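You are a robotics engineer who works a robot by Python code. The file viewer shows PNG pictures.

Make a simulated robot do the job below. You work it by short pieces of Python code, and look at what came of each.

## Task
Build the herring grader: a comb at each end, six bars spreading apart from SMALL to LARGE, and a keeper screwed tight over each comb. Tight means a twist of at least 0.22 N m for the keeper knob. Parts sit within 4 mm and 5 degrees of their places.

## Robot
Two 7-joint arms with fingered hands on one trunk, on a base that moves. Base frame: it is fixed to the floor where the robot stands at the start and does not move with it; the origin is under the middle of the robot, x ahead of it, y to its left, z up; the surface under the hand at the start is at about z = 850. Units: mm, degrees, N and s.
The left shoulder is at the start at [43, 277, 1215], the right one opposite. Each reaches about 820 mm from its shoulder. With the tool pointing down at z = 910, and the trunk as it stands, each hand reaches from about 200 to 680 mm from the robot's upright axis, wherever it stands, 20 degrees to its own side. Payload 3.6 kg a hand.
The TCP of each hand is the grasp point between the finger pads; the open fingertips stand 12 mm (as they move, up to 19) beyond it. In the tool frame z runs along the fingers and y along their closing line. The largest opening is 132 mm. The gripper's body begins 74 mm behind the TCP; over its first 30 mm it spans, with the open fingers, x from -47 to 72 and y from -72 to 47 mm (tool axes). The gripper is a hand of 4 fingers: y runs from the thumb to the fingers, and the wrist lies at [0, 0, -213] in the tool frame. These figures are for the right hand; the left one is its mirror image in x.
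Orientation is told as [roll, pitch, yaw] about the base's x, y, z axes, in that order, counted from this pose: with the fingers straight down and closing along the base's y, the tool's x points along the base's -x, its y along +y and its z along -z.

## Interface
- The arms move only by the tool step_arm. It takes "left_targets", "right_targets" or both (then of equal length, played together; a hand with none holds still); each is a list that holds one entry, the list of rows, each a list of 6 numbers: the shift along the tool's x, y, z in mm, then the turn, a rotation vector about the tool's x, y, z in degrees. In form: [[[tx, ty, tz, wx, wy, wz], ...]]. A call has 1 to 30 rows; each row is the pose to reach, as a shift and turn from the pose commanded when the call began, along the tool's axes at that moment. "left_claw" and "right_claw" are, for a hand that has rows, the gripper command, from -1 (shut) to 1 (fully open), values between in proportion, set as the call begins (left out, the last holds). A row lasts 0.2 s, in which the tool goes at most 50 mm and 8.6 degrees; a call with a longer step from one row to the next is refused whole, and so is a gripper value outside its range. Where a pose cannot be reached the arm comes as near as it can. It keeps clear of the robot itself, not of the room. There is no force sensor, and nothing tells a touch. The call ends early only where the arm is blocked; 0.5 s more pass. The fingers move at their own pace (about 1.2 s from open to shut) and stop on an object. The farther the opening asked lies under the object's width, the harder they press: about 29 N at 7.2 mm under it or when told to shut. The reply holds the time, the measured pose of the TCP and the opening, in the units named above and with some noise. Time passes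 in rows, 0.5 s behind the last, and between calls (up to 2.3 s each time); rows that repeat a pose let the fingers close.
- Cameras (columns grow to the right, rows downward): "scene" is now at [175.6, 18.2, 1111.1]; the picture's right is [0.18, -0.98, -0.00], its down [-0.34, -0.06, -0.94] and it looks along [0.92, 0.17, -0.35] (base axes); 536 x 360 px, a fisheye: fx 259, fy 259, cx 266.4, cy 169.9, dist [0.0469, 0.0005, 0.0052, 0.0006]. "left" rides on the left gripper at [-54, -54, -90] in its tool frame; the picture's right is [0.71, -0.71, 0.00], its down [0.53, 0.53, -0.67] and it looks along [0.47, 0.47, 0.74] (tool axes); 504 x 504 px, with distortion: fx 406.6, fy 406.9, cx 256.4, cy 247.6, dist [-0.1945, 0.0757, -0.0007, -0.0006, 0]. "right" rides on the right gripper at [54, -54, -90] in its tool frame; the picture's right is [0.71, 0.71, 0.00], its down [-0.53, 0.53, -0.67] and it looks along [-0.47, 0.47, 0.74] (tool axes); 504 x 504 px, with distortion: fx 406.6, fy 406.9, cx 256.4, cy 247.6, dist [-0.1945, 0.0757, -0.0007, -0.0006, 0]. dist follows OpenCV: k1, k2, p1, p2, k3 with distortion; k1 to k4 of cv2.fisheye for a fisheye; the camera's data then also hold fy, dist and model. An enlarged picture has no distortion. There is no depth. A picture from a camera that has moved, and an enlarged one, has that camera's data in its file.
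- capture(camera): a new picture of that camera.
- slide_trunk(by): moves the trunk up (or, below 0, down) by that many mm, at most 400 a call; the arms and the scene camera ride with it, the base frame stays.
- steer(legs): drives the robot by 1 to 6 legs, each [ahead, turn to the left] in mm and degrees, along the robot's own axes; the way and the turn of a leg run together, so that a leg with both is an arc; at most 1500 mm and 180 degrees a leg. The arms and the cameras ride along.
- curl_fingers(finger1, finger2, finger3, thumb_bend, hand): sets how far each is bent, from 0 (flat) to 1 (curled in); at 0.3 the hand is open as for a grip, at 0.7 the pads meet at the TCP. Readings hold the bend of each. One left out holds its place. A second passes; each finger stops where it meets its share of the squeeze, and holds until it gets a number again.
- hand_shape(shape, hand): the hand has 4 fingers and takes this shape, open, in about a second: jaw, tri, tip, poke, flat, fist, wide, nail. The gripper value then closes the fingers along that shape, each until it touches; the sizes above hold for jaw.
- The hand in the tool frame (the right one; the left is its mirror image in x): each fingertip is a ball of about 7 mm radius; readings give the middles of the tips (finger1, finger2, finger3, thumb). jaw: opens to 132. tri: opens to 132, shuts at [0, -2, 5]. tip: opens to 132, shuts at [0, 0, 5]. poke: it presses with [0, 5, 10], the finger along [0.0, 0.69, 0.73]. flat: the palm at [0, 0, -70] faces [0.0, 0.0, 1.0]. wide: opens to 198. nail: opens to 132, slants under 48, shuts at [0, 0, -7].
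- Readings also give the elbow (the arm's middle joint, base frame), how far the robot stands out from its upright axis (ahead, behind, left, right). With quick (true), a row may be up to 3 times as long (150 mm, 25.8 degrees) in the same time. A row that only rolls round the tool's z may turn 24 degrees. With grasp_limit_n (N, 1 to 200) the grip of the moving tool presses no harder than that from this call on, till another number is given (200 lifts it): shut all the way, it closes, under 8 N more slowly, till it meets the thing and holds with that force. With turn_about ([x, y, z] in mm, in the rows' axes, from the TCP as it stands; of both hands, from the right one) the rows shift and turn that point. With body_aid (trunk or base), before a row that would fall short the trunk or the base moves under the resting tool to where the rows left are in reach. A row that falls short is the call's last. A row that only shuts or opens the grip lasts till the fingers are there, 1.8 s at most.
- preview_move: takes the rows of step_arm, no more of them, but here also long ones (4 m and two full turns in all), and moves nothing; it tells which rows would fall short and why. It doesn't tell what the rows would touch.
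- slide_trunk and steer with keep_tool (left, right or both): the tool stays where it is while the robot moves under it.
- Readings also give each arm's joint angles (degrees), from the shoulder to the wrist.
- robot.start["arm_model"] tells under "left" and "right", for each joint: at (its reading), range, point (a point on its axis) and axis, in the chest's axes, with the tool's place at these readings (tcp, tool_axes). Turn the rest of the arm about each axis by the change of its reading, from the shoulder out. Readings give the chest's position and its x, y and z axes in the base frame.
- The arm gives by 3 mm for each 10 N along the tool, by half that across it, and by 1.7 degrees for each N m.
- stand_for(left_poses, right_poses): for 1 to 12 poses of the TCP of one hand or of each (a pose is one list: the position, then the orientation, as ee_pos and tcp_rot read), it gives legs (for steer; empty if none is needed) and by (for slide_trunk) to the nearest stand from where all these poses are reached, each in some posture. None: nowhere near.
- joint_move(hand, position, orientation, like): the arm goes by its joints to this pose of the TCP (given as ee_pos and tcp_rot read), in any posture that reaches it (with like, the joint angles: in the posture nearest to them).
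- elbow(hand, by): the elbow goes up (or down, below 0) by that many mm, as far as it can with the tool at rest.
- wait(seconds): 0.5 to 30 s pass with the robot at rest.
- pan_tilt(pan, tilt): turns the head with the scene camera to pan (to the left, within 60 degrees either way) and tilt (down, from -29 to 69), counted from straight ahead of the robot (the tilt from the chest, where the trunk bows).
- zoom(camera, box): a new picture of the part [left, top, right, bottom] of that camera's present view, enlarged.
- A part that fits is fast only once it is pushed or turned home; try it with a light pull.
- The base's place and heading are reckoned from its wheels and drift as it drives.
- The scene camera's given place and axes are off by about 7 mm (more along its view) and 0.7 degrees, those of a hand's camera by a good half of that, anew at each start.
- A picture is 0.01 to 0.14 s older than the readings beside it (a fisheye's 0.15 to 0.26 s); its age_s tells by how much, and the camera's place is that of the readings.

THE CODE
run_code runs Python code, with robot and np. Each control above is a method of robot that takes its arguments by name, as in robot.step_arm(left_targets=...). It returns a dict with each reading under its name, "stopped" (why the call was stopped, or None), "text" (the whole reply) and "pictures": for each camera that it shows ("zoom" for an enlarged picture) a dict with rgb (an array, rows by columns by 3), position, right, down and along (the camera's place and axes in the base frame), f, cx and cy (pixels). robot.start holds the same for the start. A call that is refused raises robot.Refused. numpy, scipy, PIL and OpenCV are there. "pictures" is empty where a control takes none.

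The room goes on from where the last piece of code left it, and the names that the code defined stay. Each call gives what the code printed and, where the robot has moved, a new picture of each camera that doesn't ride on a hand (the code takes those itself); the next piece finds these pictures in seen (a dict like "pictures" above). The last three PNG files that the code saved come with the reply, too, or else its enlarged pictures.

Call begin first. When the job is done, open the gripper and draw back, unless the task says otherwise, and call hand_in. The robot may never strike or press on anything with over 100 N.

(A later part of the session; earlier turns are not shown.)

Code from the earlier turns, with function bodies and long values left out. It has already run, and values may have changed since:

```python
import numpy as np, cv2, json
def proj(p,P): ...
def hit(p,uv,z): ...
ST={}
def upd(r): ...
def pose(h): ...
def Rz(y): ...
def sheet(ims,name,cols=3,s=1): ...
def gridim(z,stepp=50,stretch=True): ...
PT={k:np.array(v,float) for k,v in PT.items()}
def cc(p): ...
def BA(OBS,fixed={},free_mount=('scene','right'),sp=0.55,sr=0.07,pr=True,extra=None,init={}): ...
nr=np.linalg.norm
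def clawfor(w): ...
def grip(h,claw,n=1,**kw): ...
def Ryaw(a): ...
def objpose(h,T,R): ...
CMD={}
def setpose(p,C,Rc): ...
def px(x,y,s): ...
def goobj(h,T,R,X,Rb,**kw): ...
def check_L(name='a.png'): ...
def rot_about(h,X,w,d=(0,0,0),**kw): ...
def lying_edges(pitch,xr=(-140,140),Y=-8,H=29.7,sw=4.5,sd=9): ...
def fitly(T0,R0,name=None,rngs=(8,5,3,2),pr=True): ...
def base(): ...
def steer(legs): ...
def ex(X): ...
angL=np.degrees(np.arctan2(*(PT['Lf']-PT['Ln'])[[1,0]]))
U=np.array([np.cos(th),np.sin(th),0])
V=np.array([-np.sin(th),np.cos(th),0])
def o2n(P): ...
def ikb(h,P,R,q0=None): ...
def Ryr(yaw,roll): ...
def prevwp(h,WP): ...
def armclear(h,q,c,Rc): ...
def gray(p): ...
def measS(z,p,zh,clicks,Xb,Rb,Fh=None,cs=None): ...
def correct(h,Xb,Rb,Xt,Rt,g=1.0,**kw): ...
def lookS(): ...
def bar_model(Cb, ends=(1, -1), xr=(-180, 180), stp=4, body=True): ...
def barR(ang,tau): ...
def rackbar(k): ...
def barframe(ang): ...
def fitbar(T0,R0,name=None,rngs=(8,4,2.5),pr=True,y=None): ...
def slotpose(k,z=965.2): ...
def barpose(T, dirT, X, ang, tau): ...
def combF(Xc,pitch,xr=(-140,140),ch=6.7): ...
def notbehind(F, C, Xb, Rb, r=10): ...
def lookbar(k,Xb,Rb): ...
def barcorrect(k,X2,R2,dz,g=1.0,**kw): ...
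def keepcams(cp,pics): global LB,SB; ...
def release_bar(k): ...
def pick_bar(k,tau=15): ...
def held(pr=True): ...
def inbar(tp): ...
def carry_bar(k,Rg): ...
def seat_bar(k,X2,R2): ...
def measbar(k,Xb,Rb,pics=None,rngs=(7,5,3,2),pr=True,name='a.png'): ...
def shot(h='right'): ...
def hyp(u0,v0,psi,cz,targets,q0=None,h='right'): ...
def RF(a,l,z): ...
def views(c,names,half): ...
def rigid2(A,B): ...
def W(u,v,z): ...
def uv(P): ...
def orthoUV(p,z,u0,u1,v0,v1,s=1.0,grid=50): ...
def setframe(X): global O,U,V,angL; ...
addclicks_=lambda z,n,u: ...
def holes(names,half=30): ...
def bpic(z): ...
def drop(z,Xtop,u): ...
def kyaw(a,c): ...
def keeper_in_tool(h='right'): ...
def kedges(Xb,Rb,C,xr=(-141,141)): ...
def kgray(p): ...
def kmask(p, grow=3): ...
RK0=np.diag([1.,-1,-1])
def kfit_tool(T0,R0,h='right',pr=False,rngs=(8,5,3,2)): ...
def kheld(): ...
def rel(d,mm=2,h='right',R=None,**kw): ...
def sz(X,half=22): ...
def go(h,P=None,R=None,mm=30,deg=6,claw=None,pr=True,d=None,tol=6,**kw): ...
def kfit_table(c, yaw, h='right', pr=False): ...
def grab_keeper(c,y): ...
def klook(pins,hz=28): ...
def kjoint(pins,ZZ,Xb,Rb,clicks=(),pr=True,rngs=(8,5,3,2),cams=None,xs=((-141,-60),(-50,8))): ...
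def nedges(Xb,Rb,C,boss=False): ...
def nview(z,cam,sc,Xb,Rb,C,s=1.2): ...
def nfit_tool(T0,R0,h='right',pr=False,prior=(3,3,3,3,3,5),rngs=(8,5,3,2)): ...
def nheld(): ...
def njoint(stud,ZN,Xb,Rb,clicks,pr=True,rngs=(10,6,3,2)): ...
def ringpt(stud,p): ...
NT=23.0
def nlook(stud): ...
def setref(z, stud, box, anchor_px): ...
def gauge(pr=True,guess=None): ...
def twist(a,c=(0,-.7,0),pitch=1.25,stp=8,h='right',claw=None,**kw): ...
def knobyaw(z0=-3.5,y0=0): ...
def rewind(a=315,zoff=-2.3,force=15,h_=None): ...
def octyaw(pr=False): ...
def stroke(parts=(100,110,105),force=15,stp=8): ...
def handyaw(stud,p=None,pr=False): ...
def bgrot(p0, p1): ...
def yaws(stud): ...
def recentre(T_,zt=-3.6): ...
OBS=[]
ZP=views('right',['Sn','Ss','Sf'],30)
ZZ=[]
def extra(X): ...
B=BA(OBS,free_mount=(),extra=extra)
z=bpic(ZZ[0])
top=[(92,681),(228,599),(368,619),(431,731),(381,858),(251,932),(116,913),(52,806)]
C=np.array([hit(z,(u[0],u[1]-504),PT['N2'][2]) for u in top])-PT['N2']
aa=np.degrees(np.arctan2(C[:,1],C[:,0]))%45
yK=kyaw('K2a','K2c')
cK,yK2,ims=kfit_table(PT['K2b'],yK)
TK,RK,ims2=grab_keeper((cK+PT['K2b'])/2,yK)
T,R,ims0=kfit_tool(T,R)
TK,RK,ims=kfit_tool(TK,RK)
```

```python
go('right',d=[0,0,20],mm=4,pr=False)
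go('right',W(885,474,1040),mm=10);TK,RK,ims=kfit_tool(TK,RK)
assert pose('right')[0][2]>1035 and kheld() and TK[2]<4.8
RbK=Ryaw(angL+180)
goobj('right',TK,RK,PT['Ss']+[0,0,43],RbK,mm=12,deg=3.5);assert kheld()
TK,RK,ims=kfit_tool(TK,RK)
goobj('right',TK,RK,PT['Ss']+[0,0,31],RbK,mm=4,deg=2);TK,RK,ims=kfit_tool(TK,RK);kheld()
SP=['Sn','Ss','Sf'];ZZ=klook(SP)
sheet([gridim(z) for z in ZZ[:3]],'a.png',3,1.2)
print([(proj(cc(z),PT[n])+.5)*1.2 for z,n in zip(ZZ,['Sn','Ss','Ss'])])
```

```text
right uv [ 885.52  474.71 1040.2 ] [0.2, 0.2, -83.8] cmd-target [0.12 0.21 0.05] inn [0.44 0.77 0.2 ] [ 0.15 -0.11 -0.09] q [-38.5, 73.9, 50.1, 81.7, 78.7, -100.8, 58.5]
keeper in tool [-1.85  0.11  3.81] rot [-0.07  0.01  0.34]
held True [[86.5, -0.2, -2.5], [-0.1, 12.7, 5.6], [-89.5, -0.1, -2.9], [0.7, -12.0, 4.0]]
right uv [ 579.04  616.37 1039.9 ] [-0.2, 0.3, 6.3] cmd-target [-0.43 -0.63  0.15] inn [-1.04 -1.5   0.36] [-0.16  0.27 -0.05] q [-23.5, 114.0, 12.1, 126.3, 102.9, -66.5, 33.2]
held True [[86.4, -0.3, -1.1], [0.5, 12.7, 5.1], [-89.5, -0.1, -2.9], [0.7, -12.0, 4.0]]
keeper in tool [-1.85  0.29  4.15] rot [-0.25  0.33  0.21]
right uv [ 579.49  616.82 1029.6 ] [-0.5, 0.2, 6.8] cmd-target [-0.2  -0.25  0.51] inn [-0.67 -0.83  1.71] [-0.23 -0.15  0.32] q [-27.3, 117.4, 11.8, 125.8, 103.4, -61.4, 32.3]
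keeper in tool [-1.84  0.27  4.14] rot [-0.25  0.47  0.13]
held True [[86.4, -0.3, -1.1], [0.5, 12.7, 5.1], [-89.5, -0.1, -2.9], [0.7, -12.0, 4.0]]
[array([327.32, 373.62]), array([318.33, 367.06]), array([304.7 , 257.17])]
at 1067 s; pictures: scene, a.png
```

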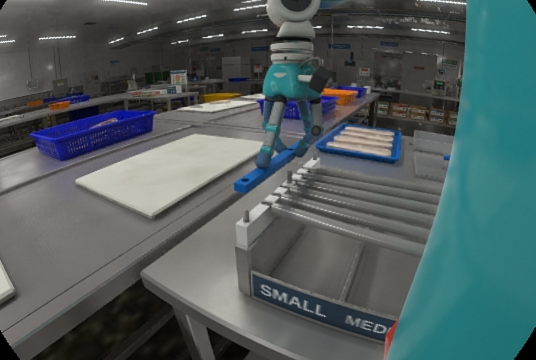

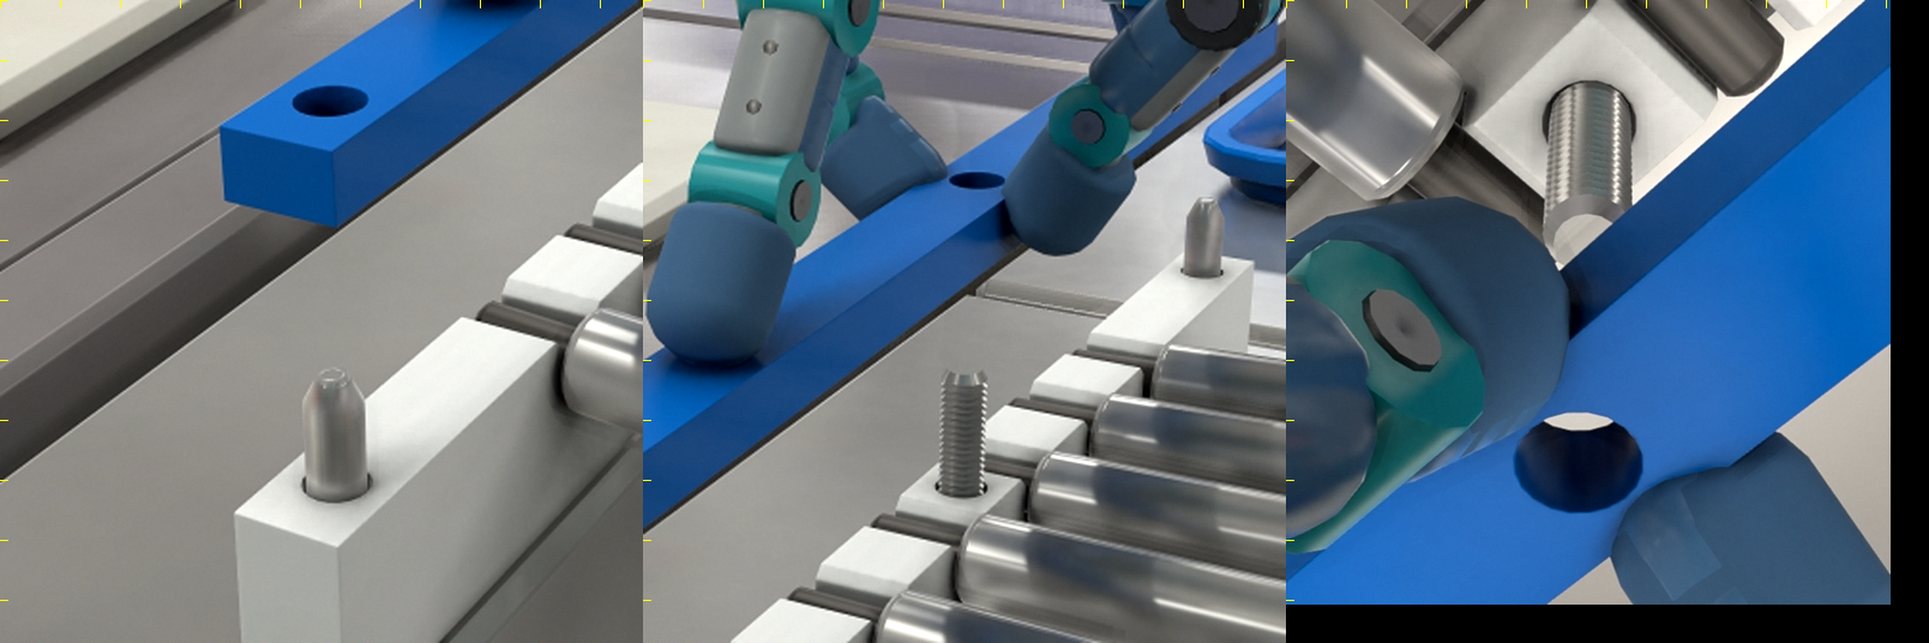

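```python
Xb,Rb=objpose('right',TK,RK)
cl=[('s',ZZ[0],PT['Sn'],px(333,374,1.2)),('s',ZZ[1],PT['Ss'],px(965-643.2,368,1.2)),('s',ZZ[1],PT['Sf'],px(1207-643.2,200,1.2)),('h',ZZ[2],PT['Ss'],px(301.6,240,1.2))]
X2,R2,cp,ims,out=kjoint(SP,ZZ,Xb,Rb,cl)
sheet(ims[:3],'b.png',3)
q=setpose(ZZ[0],*cp['s']);cA=hit(q,px(235,514,1.2),970.3);cB=hit(q,px(338,547,1.2),970.3)
q=setpose(ZZ[1],*cp['s']);cC=hit(q,px(817-643.2,574,1.2),970.3)
q=setpose(ZZ[2],*cp['h']);cD=hit(q,px(1589-1286.4,81,1.2),970.3);print(uv(cA),uv(cB),uv(cC),uv(cD))
if max(abs(out['Ss'][:2]))<5:
    correct('right',X2,R2,PT['Ss']+[0,0,13.5],Ryaw(angL),g=.85,mm=3,deg=1)
    Xb,Rb=objpose('right',TK,RK);ZZ=klook(SP)
    sheet([gridim(z) for z in ZZ[:3]],'a.png',3,1.2)
    print([(proj(cc(z),X)+.5)*1.2 for z,X in ((ZZ[0],cA),(ZZ[0],cB),(ZZ[1],cC),(ZZ[2],cD))])
```

```text
['sE n121 0.03', 'sE n83 0.03', 'hE n48 0.31', 'hE n129 0.30'] clk [-0.29  0.05  0.02 -0.26 -0.   -0.23 -0.13 -0.09]
 obj dx [-0.56 -1.    1.28 -0.27 -0.11 -0.13] sd [0.18 0.14 0.18 0.26 0.05 0.06]
 cam s [-0.72  0.23  0.21  0.05 -0.    0.  ]
 cam h [ 0.22  0.17  0.78 -0.   -0.03 -0.01]
 nuis [-0.05 -0.11 -0.09  0.04  0.   -0.1  -0.06 -0.06  0.   -0.   -0.12 -0.19 -0.04 -0.   -0.   -0.07 -0.14 -0.13  0.    0.  ]
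Sn hole bottom - tip (u,v,z) [-1.26 -2.14 29.21]
Ss hole bottom - tip (u,v,z) [-1.27 -1.87 24.01]
Sf hole bottom - tip (u,v,z) [-1.27 -1.61 30.94]
roll 0.511891504053987
[441.97 625.49 970.3 ] [442.1  609.94 970.3 ] [540.48 624.63 970.3 ] [579.34 614.93 970.3 ]
right uv [ 583.17  619.01 1007.9 ] [0.0, 0.5, 6.7] cmd-target [ 0.46  0.09 -0.  ] inn [ 1.96  0.39 -0.  ] [-0.11 -0.14  0.25] q [-34.7, 121.8, 12.7, 124.7, 103.2, -53.3, 31.8]
[array([229.29, 513.98]), array([332.36, 547.12]), array([169.87, 573.48]), array([302.85,  49.75])]
at 1069 s; pictures: scene, b.png, a.png
```

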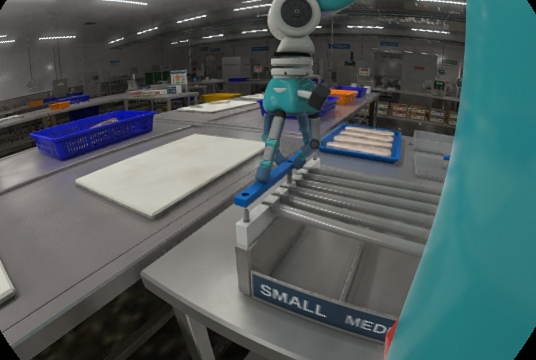

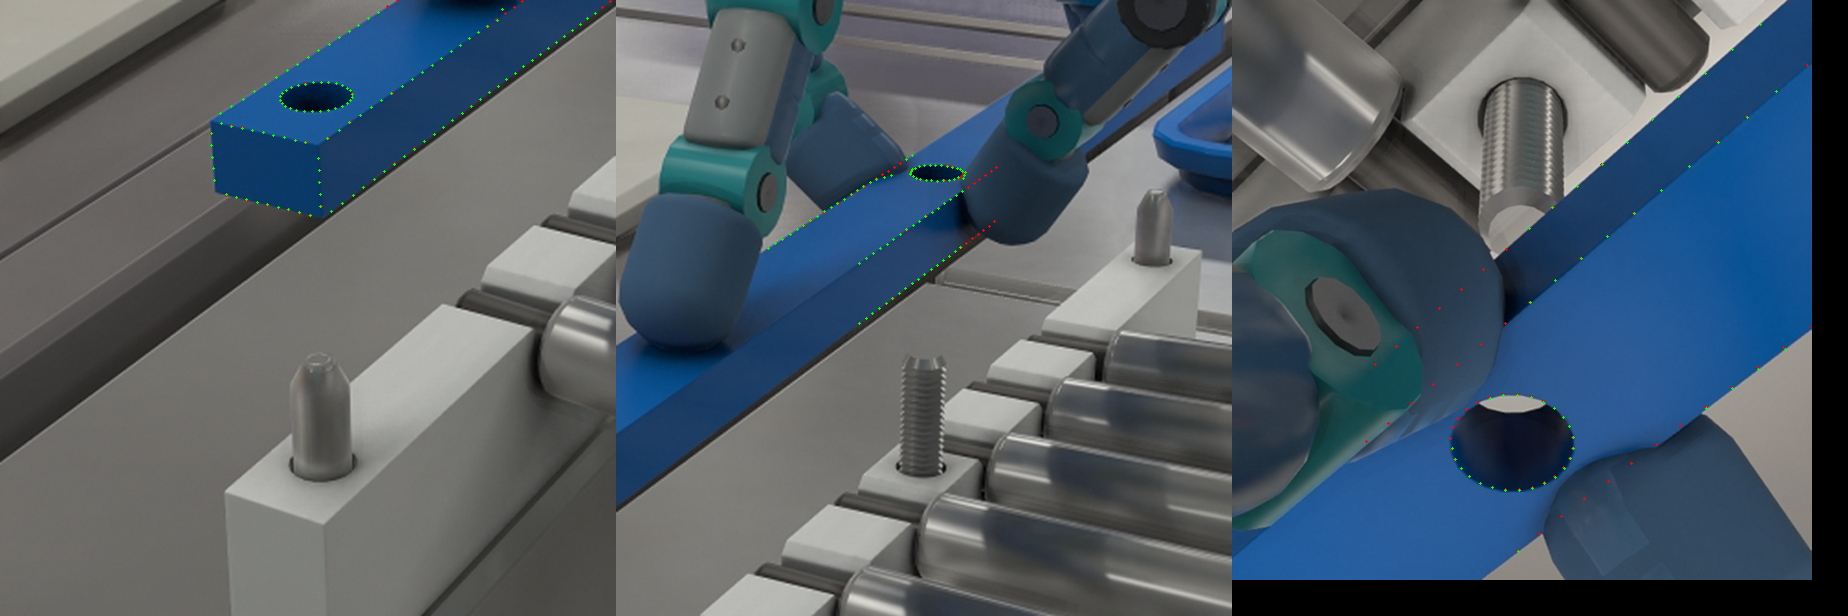

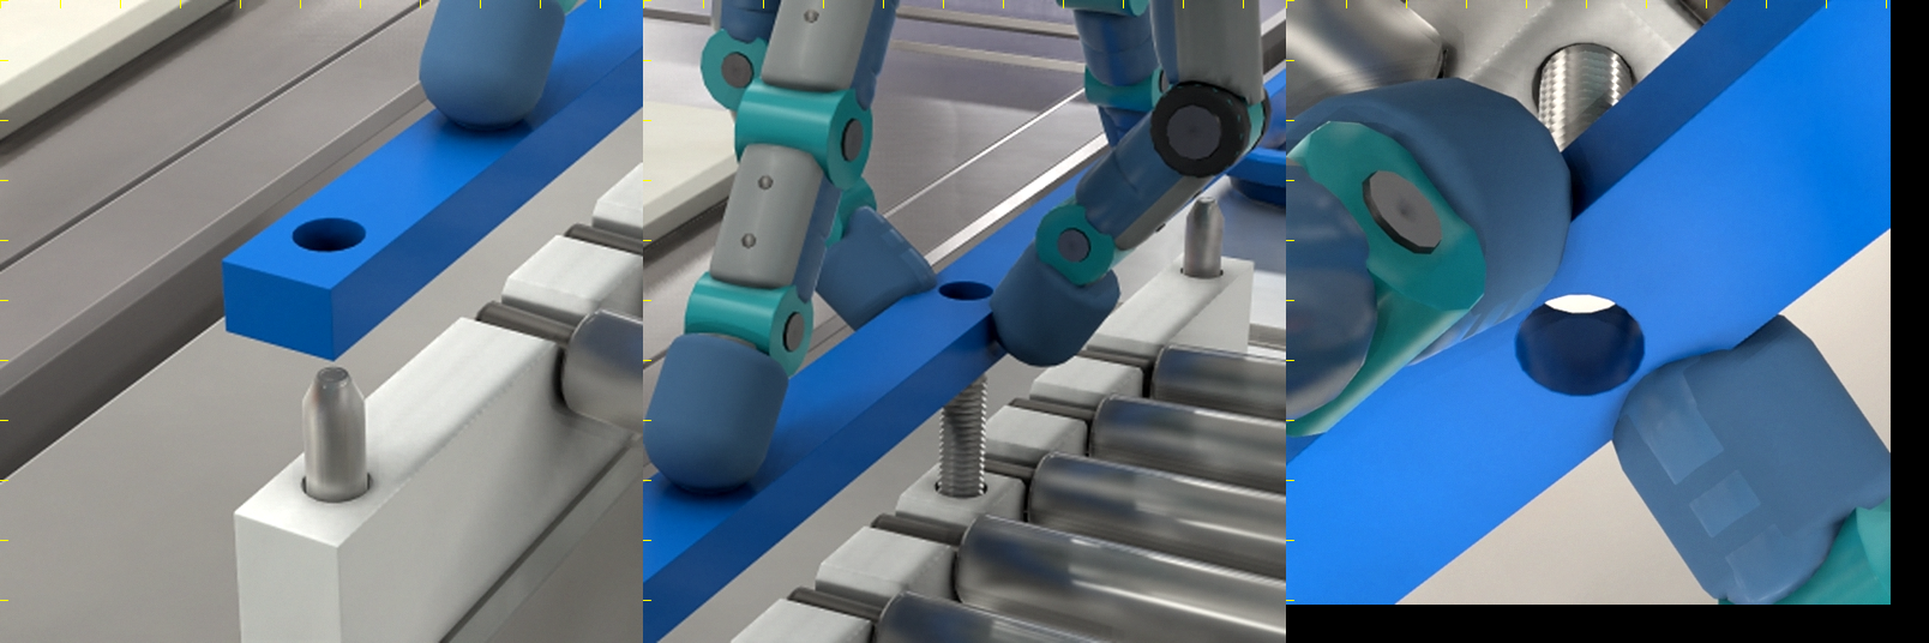

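```python
cl2=[('s',ZZ[0],PT['Sn'],px(333,374,1.2)),('s',ZZ[0],cB,px(338,547,1.2)),('s',ZZ[1],cC,px(817-643.2,574,1.2)),('s',ZZ[1],PT['Sf'],px(1207-643.2,200,1.2)),('h',ZZ[2],cD,px(1584-1286.4,43,1.2))]
X3,R3,cp3,ims,out=kjoint(SP,ZZ,Xb,Rb,cl2)
e=out['Ss'];assert max(abs(e[:2]))<2
CMD['right']['contact']=True
go('right',d=-.7*(e[0]*U+e[1]*V)+[0,0,-1],mm=1,pr=False)
go('right',d=[0,0,-(e[2]-1)-6],mm=1)
TK2,RK2,ims=kfit_tool(TK,RK);kheld()
ZZ=klook(SP)
sheet([z for z in ZZ[:3]],'b.png',3,1.2)
```

```text
['sE n136 0.04', 'sE n86 0.20', 'hE n38 0.43', 'hE n140 0.31'] clk [-1.27 -0.27 -0.68 -0.3  -0.88 -0.42 -1.29 -1.01 -1.93 -1.36]
 obj dx [-2.63 -1.39  2.82 -0.28 -0.03 -0.04] sd [0.2  0.15 0.18 0.27 0.05 0.05]
 cam s [-0.74 -0.03 -0.07  0.15  0.02 -0.03]
 cam h [-1.15 -0.2   1.67 -0.11  0.03 -0.11]
 nuis [-0.1  -0.26 -0.09  0.01 -0.   -0.1  -0.22 -0.06  0.   -0.   -0.09 -0.14 -0.04 -0.   -0.   -0.07  0.01 -0.12  0.    0.  ]
Sn hole bottom - tip (u,v,z) [ 0.26 -0.2   9.89]
Ss hole bottom - tip (u,v,z) [0.26 0.03 3.84]
Sf hole bottom - tip (u,v,z) [0.26 0.24 9.91]
roll 0.030502707606214177
right uv [581.6  619.39 997.1 ] [0.0, 0.5, 6.8] cmd-target [0. 0. 0.] inn [ 0.08  0.54 -0.96] [-0.09 -0.11  0.3 ] q [-38.2, 124.0, 13.6, 124.3, 103.0, -50.0, 32.2]
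keeper in tool [-1.62 -0.03  3.79] rot [0.12 0.59 0.05]
held True [[86.5, 0.4, -0.8], [0.3, 10.6, 4.0], [-89.5, -0.1, -2.9], [0.7, -12.0, 4.0]]
at 1073 s; pictures: scene, b.png
```

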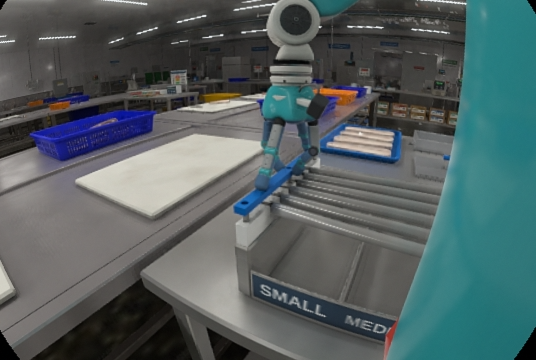

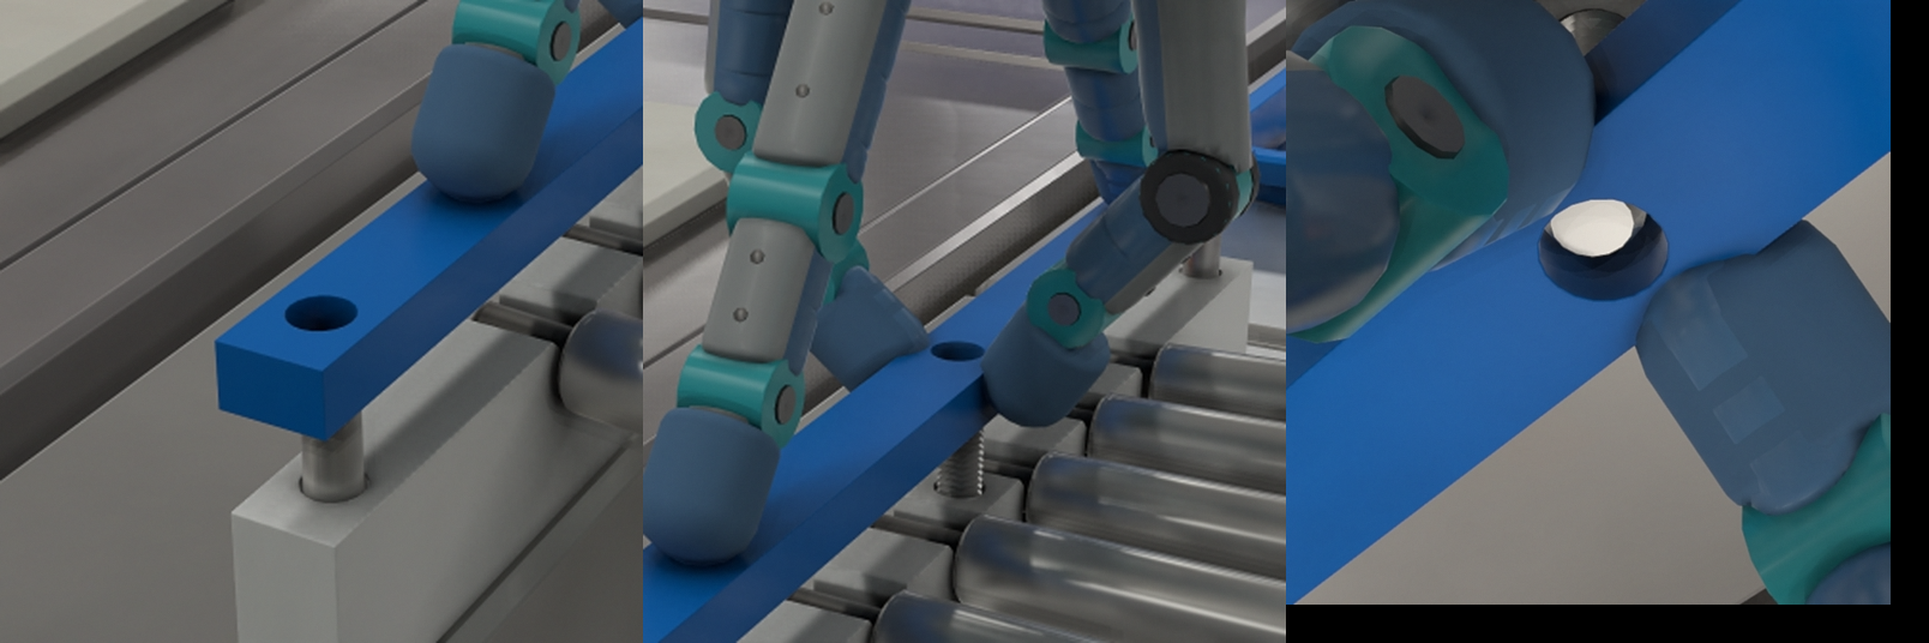

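```python
go('right',d=[0,0,-7]-.4*V,mm=1.2)
TK2,RK2,ims=kfit_tool(TK,RK);kheld()
if abs(TK2[2]-TK[2])<1.5 and CMD['right']['inn'][2]<3:
    go('right',d=[0,0,983.4-CMD['right']['P'][2]],mm=1.2)
    TK2,RK2,ims=kfit_tool(TK,RK);kheld()
ZZ=klook(SP)
sheet([z for z in ZZ[:3]],'b.png',3,1.2)
```

```text
right uv [582.41 619.4  991.5 ] [0.0, 0.5, 6.7] cmd-target [0. 0. 0.] inn [0.83 1.03 0.44] [-0.09 -0.11  0.2 ] q [-40.6, 125.4, 14.1, 123.9, 102.9, -47.8, 32.4]
keeper in tool [-1.04 -1.13  1.85] rot [ 0.05  0.76 -0.13]
held True [[86.5, 0.4, -0.8], [0.3, 10.6, 4.0], [-89.5, -0.1, -2.9], [0.7, -12.0, 4.0]]
at 1075 s; pictures: scene, b.png
```

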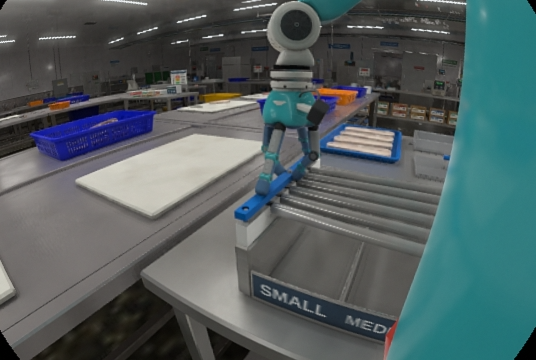

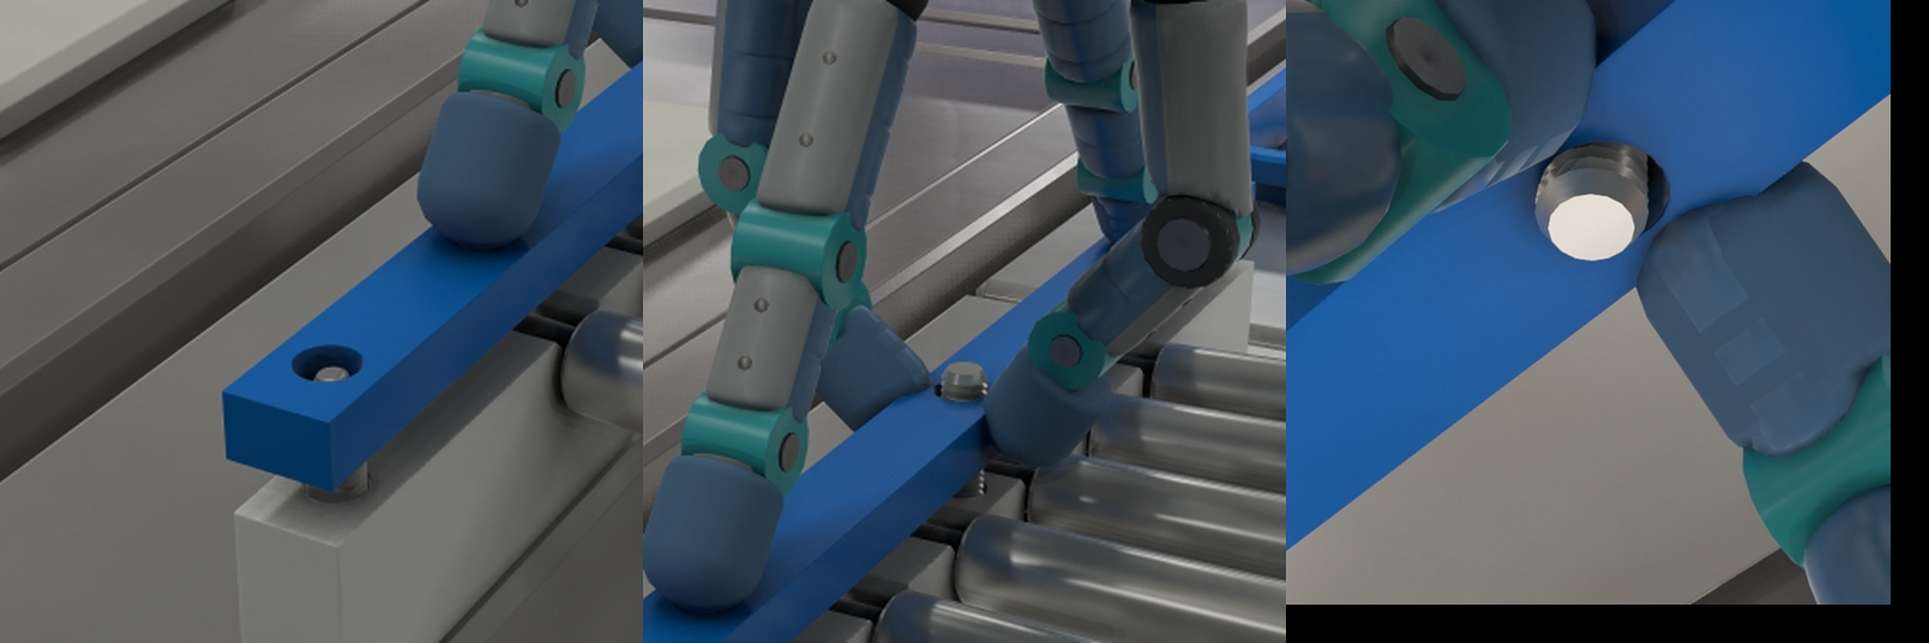

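```python
go('right',d=[0,0,983.2-CMD['right']['P'][2]]-.5*V,mm=1.)
kheld()
ZZ=klook(SP)
sheet([z for z in ZZ[:3]],'b.png',3,1.2)
```

```text
right uv [581.77 617.36 983.7 ] [0.0, 0.5, 6.7] cmd-target [0. 0. 0.] inn [ 0.37 -0.57  0.5 ] [-0.09 -0.11  0.2 ] q [-42.6, 126.1, 14.3, 123.8, 102.2, -45.9, 32.8]
held True [[86.5, 0.4, -0.8], [0.3, 11.4, 4.7], [-89.5, -0.1, -2.9], [0.7, -12.0, 4.0]]
at 1077 s; pictures: scene, b.png
```

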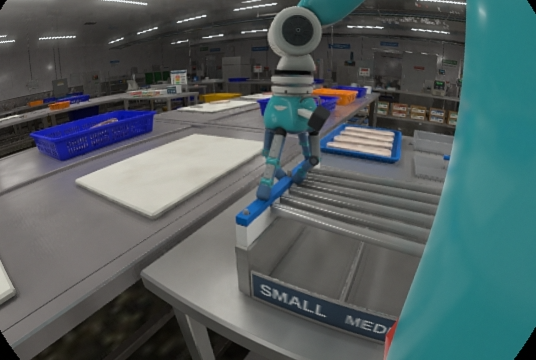

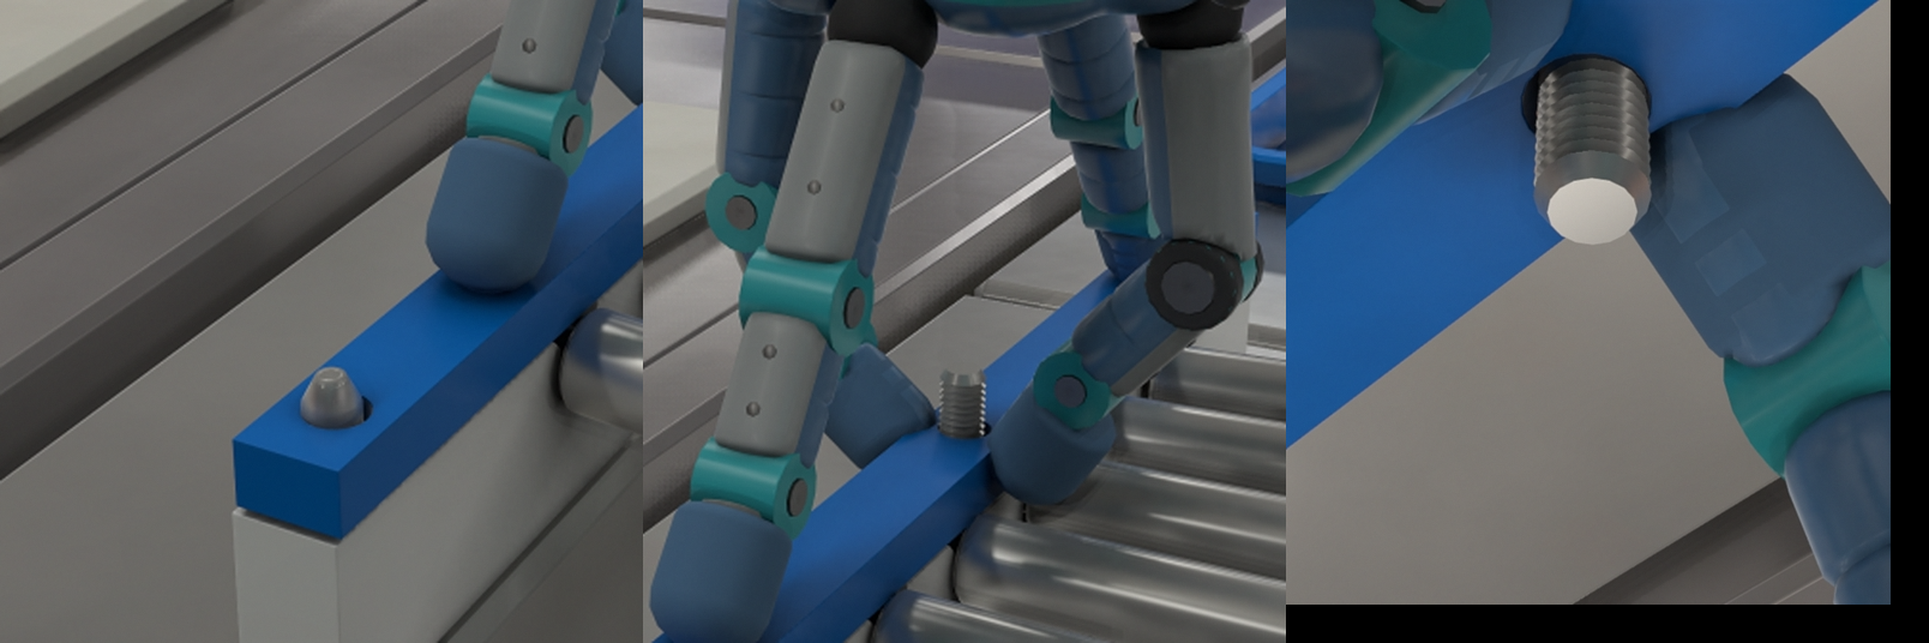

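```python
go('right',d=[0,0,-1.2]+.3*V,mm=1)
grip('right',clawfor(32),n=3)
CMD['right']['contact']=False
go('right',d=[0,0,20],mm=4,pr=False)
go('right',d=[0,0,50],mm=12)
ZK=klook(SP)
yN=88.4
prevwp('right',[(W(700,600,1055),Rz(45)),(PT['N2']+[0,0,180],Rz(yN)),(PT['N2']+[0,0,0],Rz(yN))])
go('right',W(700,600,1055),Rz(45),mm=25,pr=False,claw=clawfor(54))
go('right',PT['N2']+[0,0,180],Rz(yN),mm=25,pr=False)
go('right',PT['N2']+[0,0,75],mm=15)
s1=sz(W(770,600,960),40);p=shot()
sheet([ZK[0],ZK[1],s1,p],'a.png',2,1.2)
```

```text
right uv [582.15 617.21 982.6 ] [0.0, 0.5, 6.8] cmd-target [0. 0. 0.] inn [ 0.81 -0.97  0.6 ] [-0.09 -0.11  0.3 ] q [-43.2, 126.5, 14.6, 123.5, 102.4, -45.5, 32.6]
grip [490.4 683.5 983.4] [0.0, 0.5, 6.7] w 33.0 [[94.6, 0.1, -8.9], [0.2, 21.9, 5.4], [-97.0, 0.5, -9.2], [-0.2, -23.1, 4.8]]
right uv [ 580.62  617.9  1052.8 ] [0.0, 0.5, 6.7] cmd-target [-0.08 -0.14  0.13] inn [-0.39 -0.72  0.67] [-0.08 -0.09  0.16] q [-19.0, 109.6, 12.1, 125.9, 102.4, -72.4, 32.4]
every row is in reach
right fingertips at the last pose, as now bent (base frame): [[706.0, 586.0, 880.0], [687.0, 681.0, 867.0], [712.0, 777.0, 881.0], [732.0, 680.0, 867.0]]
right uv [799.01 591.28 946.5 ] [0.2, 0.0, 88.4] cmd-target [ 0.02  0.08 -0.46] inn [ 0.08  0.29 -1.6 ] [ 0.    0.16 -0.02] q [-20.2, 80.4, 13.5, 89.5, 82.2, -83.6, -91.6]
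at 1091 s; pictures: scene, a.png
```

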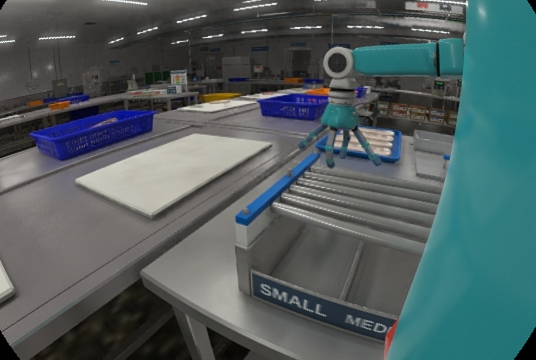

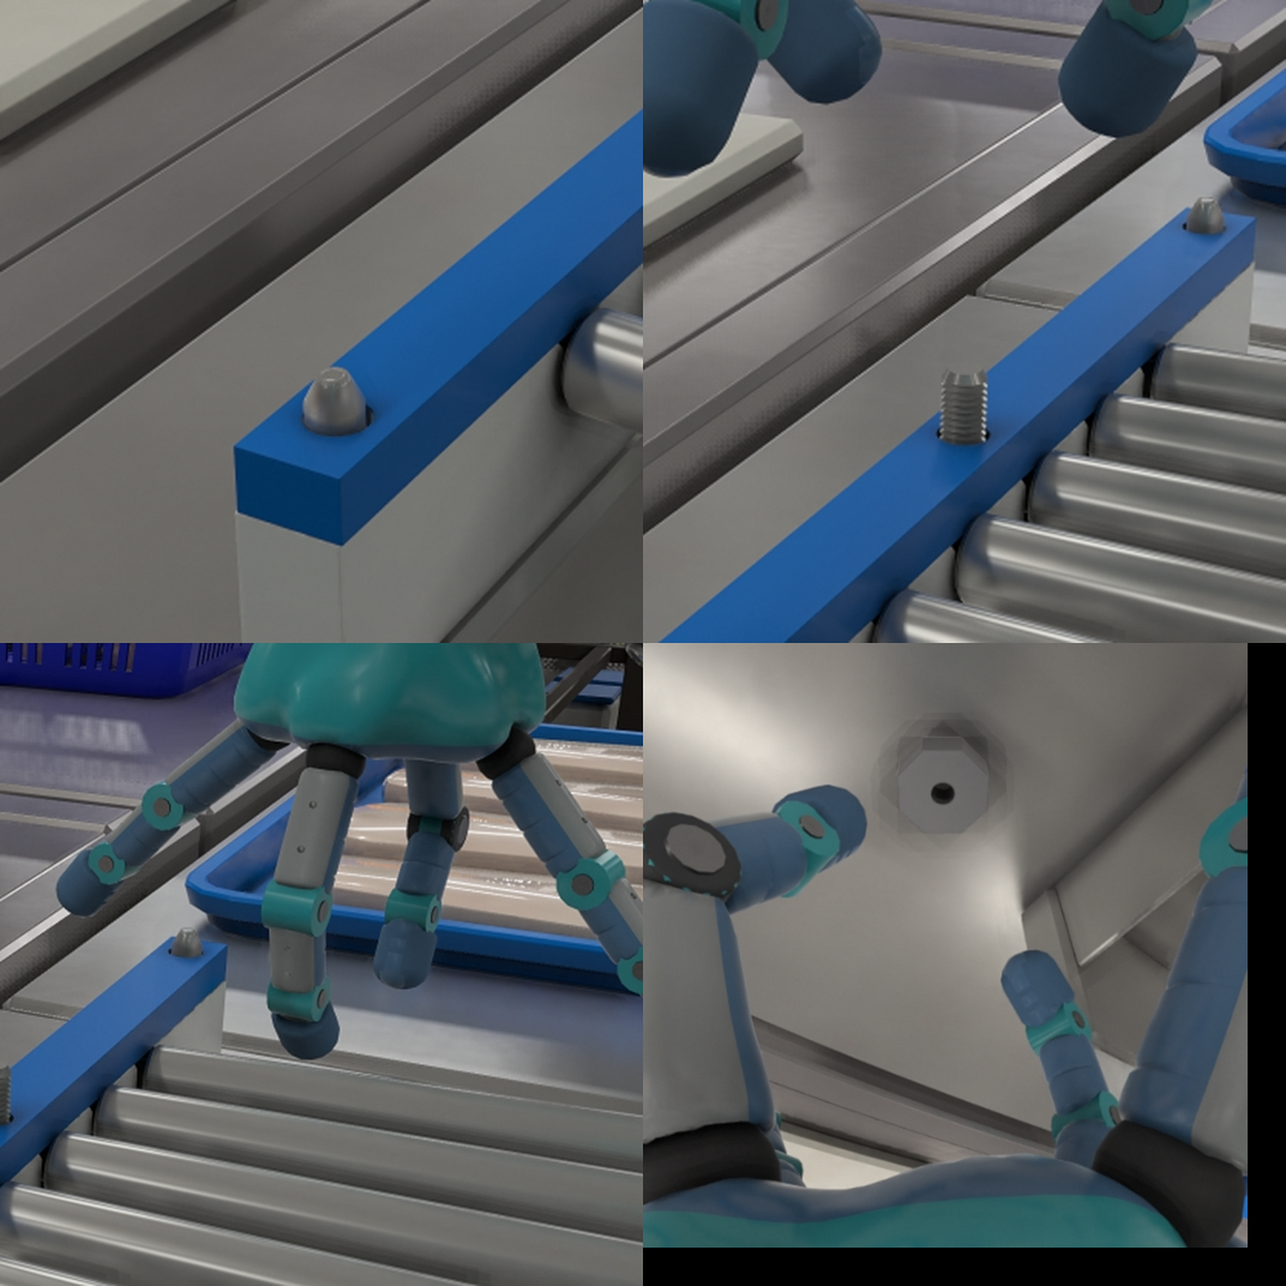

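```python
go('right',PT['N2']+[0,0,35],mm=8)
go('right',PT['N2']+[0,0,12],mm=5)
TN,RN,ims=nfit_tool(np.array([0,0,11.]),RK0,prior=(3,3,1.5,.3,.3,5))
c=CMD['right'];go('right',np.r_[(c['P']+c['R']@[TN[0]-.6,TN[1]+.6,0]*.7)[:2],871.5],mm=2.5)
TN,RN,ims0=nfit_tool(np.array([0.5,-.5,-2.5]),RK0,prior=(3,3,2,.3,.3,5))
assert abs(TN[0])<2.5 and abs(TN[1])<3
grip('right',-1,grasp_limit_n=15);upd(robot.wait(seconds=1.5));print(ST['right_fingertips'],ST['right_gripper_width'])
TN,RN,ims1=nfit_tool(TN,RN)
go('right',d=[0,0,8],mm=2);upd(robot.wait(seconds=2));nheld()
TN,RN,ims2=nfit_tool(TN,RN)
sheet(ims0+ims2,'a.png',3)
```

```text
right uv [797.66 590.03 907.1 ] [0.2, 0.0, 88.4] cmd-target [-0.26 -0.26 -0.23] inn [-1.12 -1.11 -1.  ] [ 0.    0.13 -0.02] q [-17.2, 77.0, 8.0, 87.5, 78.8, -80.4, -92.4]
right uv [797.75 591.73 883.9 ] [0.2, 0.0, 88.4] cmd-target [-0.24  0.12 -0.24] inn [-1.22  0.59 -1.2 ] [ 0.    0.1  -0.01] q [-14.8, 74.7, 4.6, 85.2, 76.7, -78.7, -93.3]
knob in tool [ 1.4  -1.64 10.75] tilt [ 0.04 -0.2 ] yaw 0.40434996778094967
right uv [800.07 590.86 874.1 ] [0.2, -0.1, 88.4] cmd-target [0.12 0.08 0.44] inn [0.71 0.45 2.6 ] [ 0.1   0.09 -0.01] q [-14.1, 73.6, 3.2, 84.1, 75.6, -77.7, -94.0]
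knob in tool [ 0.17 -0.39 -1.33] tilt [-0.31  0.08] yaw 0.5292383653323556
grip [709.8 681.1 874. ] [0.2, 0.0, 88.4] w 30.0 [[87.0, 0.0, -1.4], [-0.6, 19.2, 5.3], [-88.2, 0.2, -3.0], [0.6, -21.8, 4.5]]
[[77.7, 0.3, 3.0], [0.3, 20.2, 5.6], [-76.1, 0.6, 2.2], [0.0, -20.6, 4.8]] 29.6
knob in tool [ 0.44 -2.06 -2.76] tilt [0.93 0.08] yaw 0.34601892686003044
right uv [798.88 590.19 881.5 ] [0.2, -0.1, 88.4] cmd-target [-0.08 -0.06  0.24] inn [-0.51 -0.43  1.56] [ 0.09  0.07 -0.01] q [-15.0, 74.4, 4.4, 85.2, 76.4, -78.3, -93.4]
held True [[77.7, 0.3, 3.0], [0.3, 20.2, 5.6], [-76.1, 0.6, 2.2], [0.0, -20.6, 4.8]]
knob in tool [-0.02 -1.68 -2.08] tilt [0.38 0.36] yaw 0.28597827874636683
at 1103 s; pictures: scene, a.png
```

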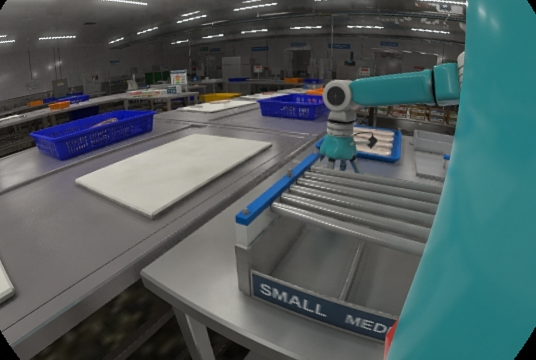

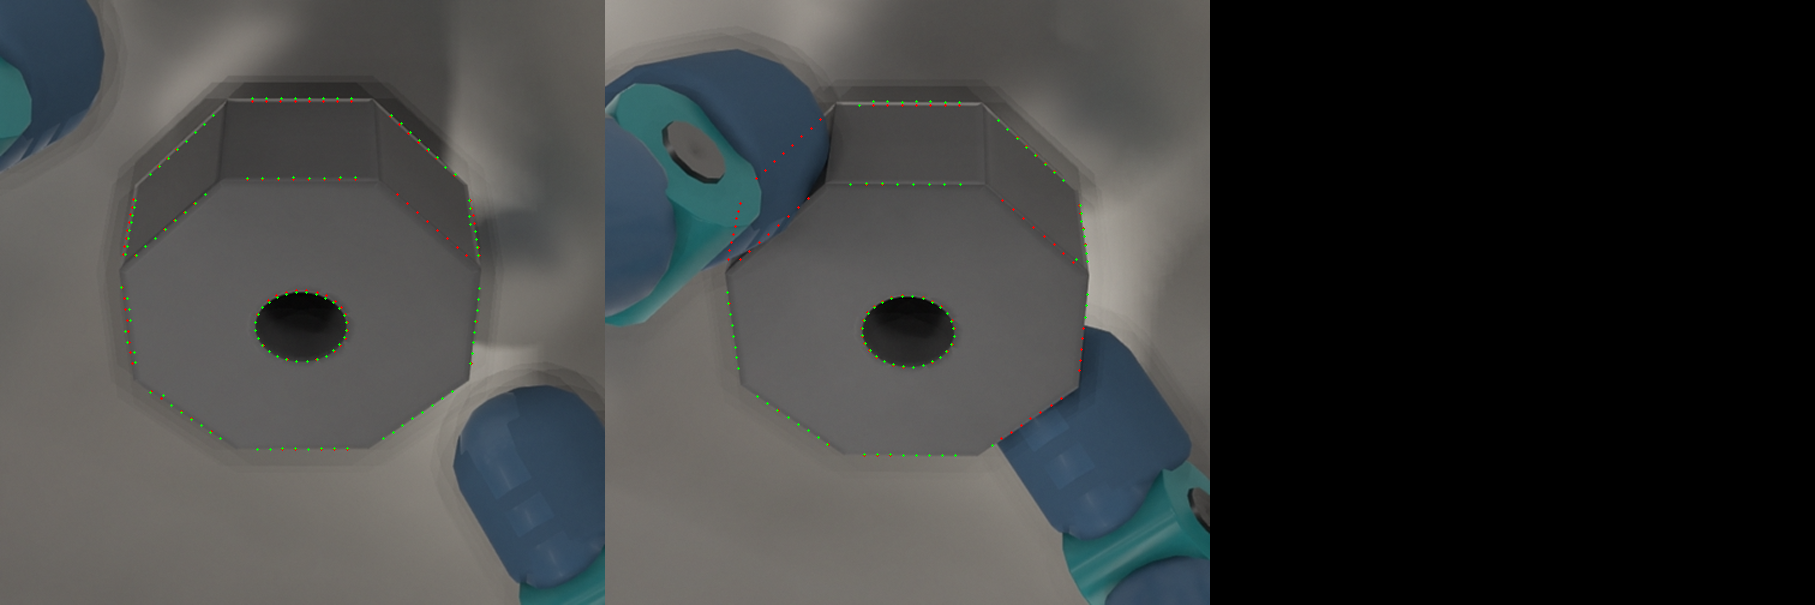

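```python
prevwp('right',[(PT['N2']+[0,0,185],Rz(88)),(W(700,605,1055),Rz(130)),(PT['Ss']+[0,0,60],Rz(180)),(PT['Ss']+[0,0,8],Rz(180))])
go('right',d=8*U+[0,0,178],mm=15,pr=False);assert nheld() and pose('right')[0][2]>1050
go('right',PT['Ss']+[0,0,62],Rz(180),mm=15,deg=6);assert nheld()
TN,RN,ims=nfit_tool(TN,RN)
go('right',PT['Ss']+[0,0,NT+10]-Rz(180)@(TN-[1,-.9,-1.2]),Rz(180),mm=6)
ZN=nlook('Ss')
sheet([gridim(z) for z in ZN[:2]],'a.png',2,1.7)
```

```text
every row is in reach
right fingertips at the last pose, as now bent (base frame): [[569.0, 682.0, 997.0], [491.0, 662.0, 995.0], [415.0, 682.0, 997.0], [491.0, 703.0, 995.0]]
held True [[77.7, 0.3, 3.0], [0.3, 20.2, 5.6], [-74.8, -0.2, 4.3], [0.2, -20.2, 3.9]]
right uv [ 583.39  617.47 1055.4 ] [0.0, 0.2, 179.7] cmd-target [ 0.73 -0.11  0.37] inn [ 1.34 -0.21  0.67] [-0.  -0.2 -0.3] q [-6.1, 103.7, 3.7, 127.1, 99.3, -79.8, -138.5]
held True [[77.7, 0.3, 3.0], [0.3, 20.2, 5.6], [-74.8, -0.2, 4.3], [0.2, -20.2, 3.9]]
knob in tool [-0.04 -0.98 -1.97] tilt [-0.98 -1.47] yaw 0.23825365113763
right uv [ 582.83  617.84 1024.5 ] [0.0, 0.3, -179.9] cmd-target [-0.11  0.06 -0.16] inn [-0.3   0.18 -0.46] [ 0.  -0.3  0.1] q [-0.6, 96.7, -4.1, 127.7, 92.1, -82.0, -137.5]
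at 1112 s; pictures: scene, a.png
```

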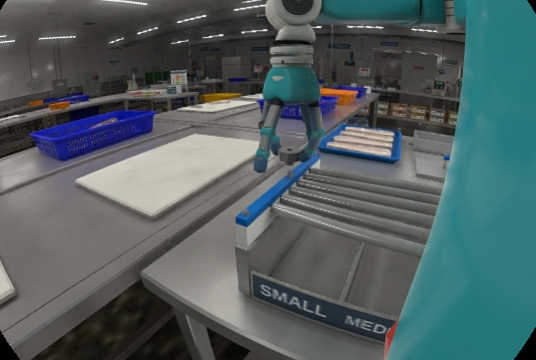

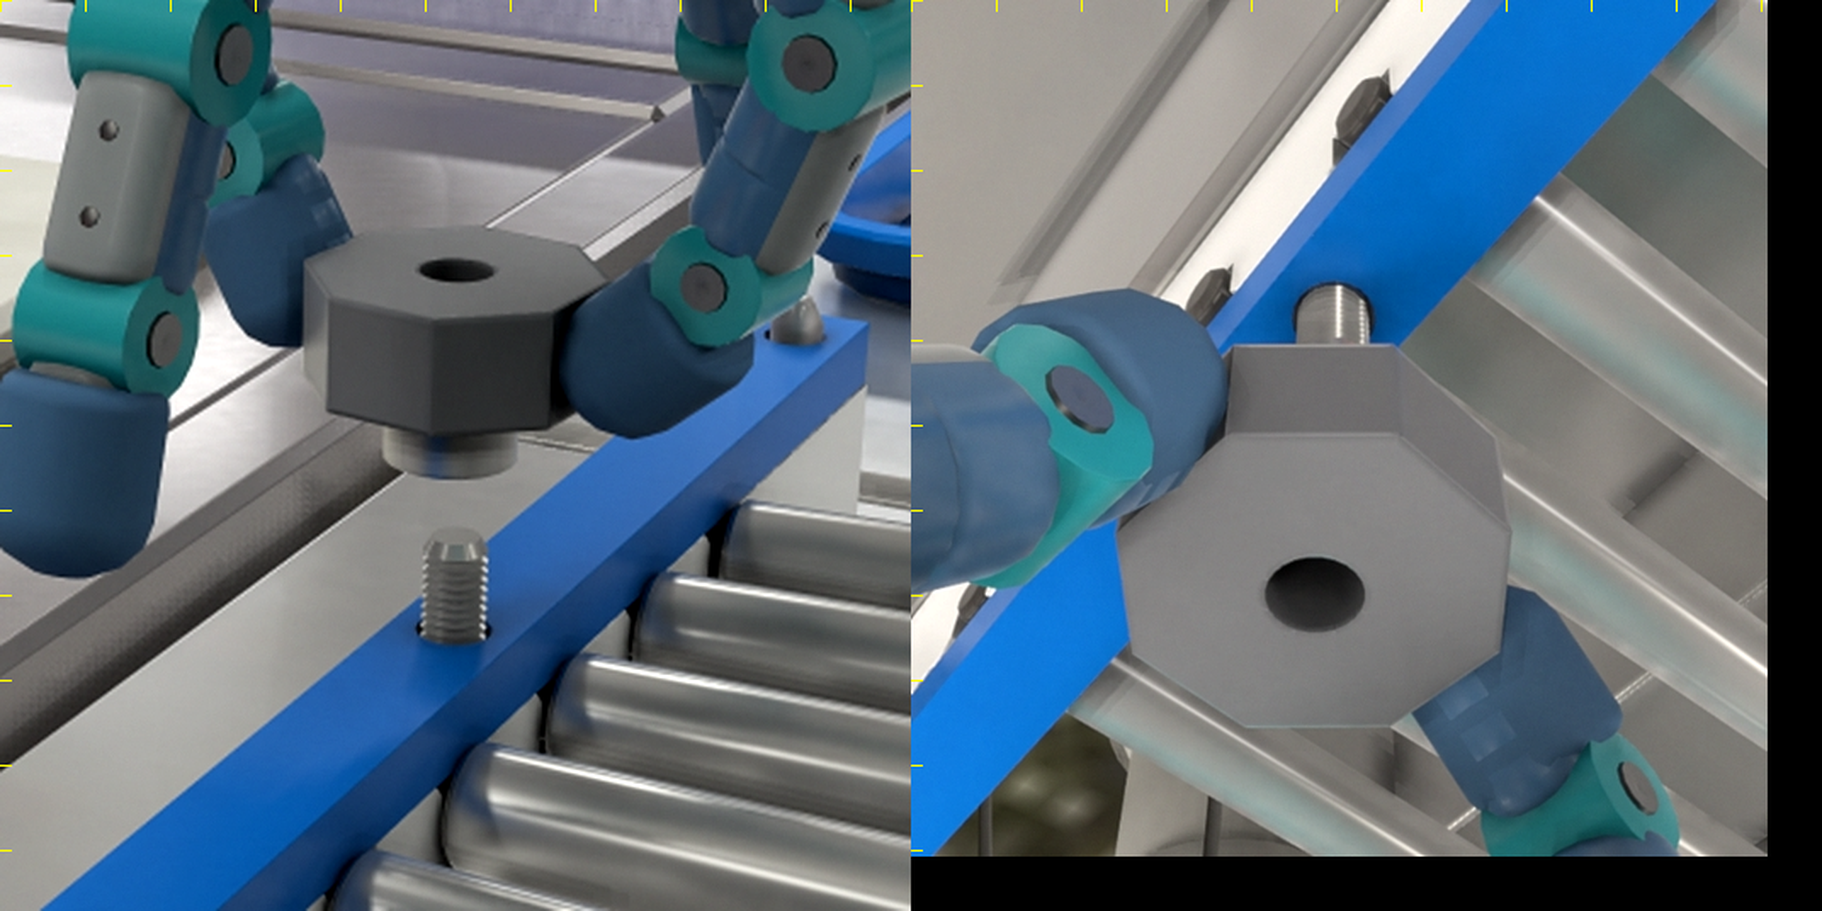

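```python
Xb,Rb=objpose('right',TN,RN)
cl=[('s',ZN[0],PT['Ss'],px(456,535,1.7)),('h',ZN[1],ringpt('Ss',ZN[2]),px(422.5,284,1.7))]
X2,R2,cp,ims=njoint('Ss',ZN,Xb,Rb,cl)
d=X2-NT*R2[:,2]-PT['Ss'];assert nr(d[:2])<3
CMD['right']['contact']=True
go('right',d=np.r_[-.85*d[:2],-d[2]+5],mm=1.5)
ZN=nlook('Ss')
sheet([gridim(z) for z in ZN[:2]],'a.png',2,1.7)
```

```text
['sE n92 0.38', 'hE n81 0.51'] clk [ 1.    0.06 -0.92 -0.22]
 obj dx [-2.39 -0.69 -0.32 -1.19 -0.84  0.26] sd [0.14 0.13 0.15 0.26 0.19 0.46]
 cam s [ 1.41  1.26 -0.1  -0.04  0.06  0.02]
 cam h [-1.   -0.75 -0.55  0.04 -0.03  0.  ]
 nuis [0. 0. 0. 0. 0. 0. 0. 0. 0. 0.]
boss bottom - stud top (u,v,z) [-1.57  0.7  10.43] tilt u,v [-0.19 -0.26]
right uv [ 583.44  616.16 1021.3 ] [0.0, 0.3, -179.9] cmd-target [0. 0. 0.] inn [-0.79 -1.05  1.94] [ 0.   -0.22  0.07] q [-1.6, 96.7, -4.0, 127.4, 91.5, -81.3, -137.9]
at 1114 s; pictures: scene, a.png
```

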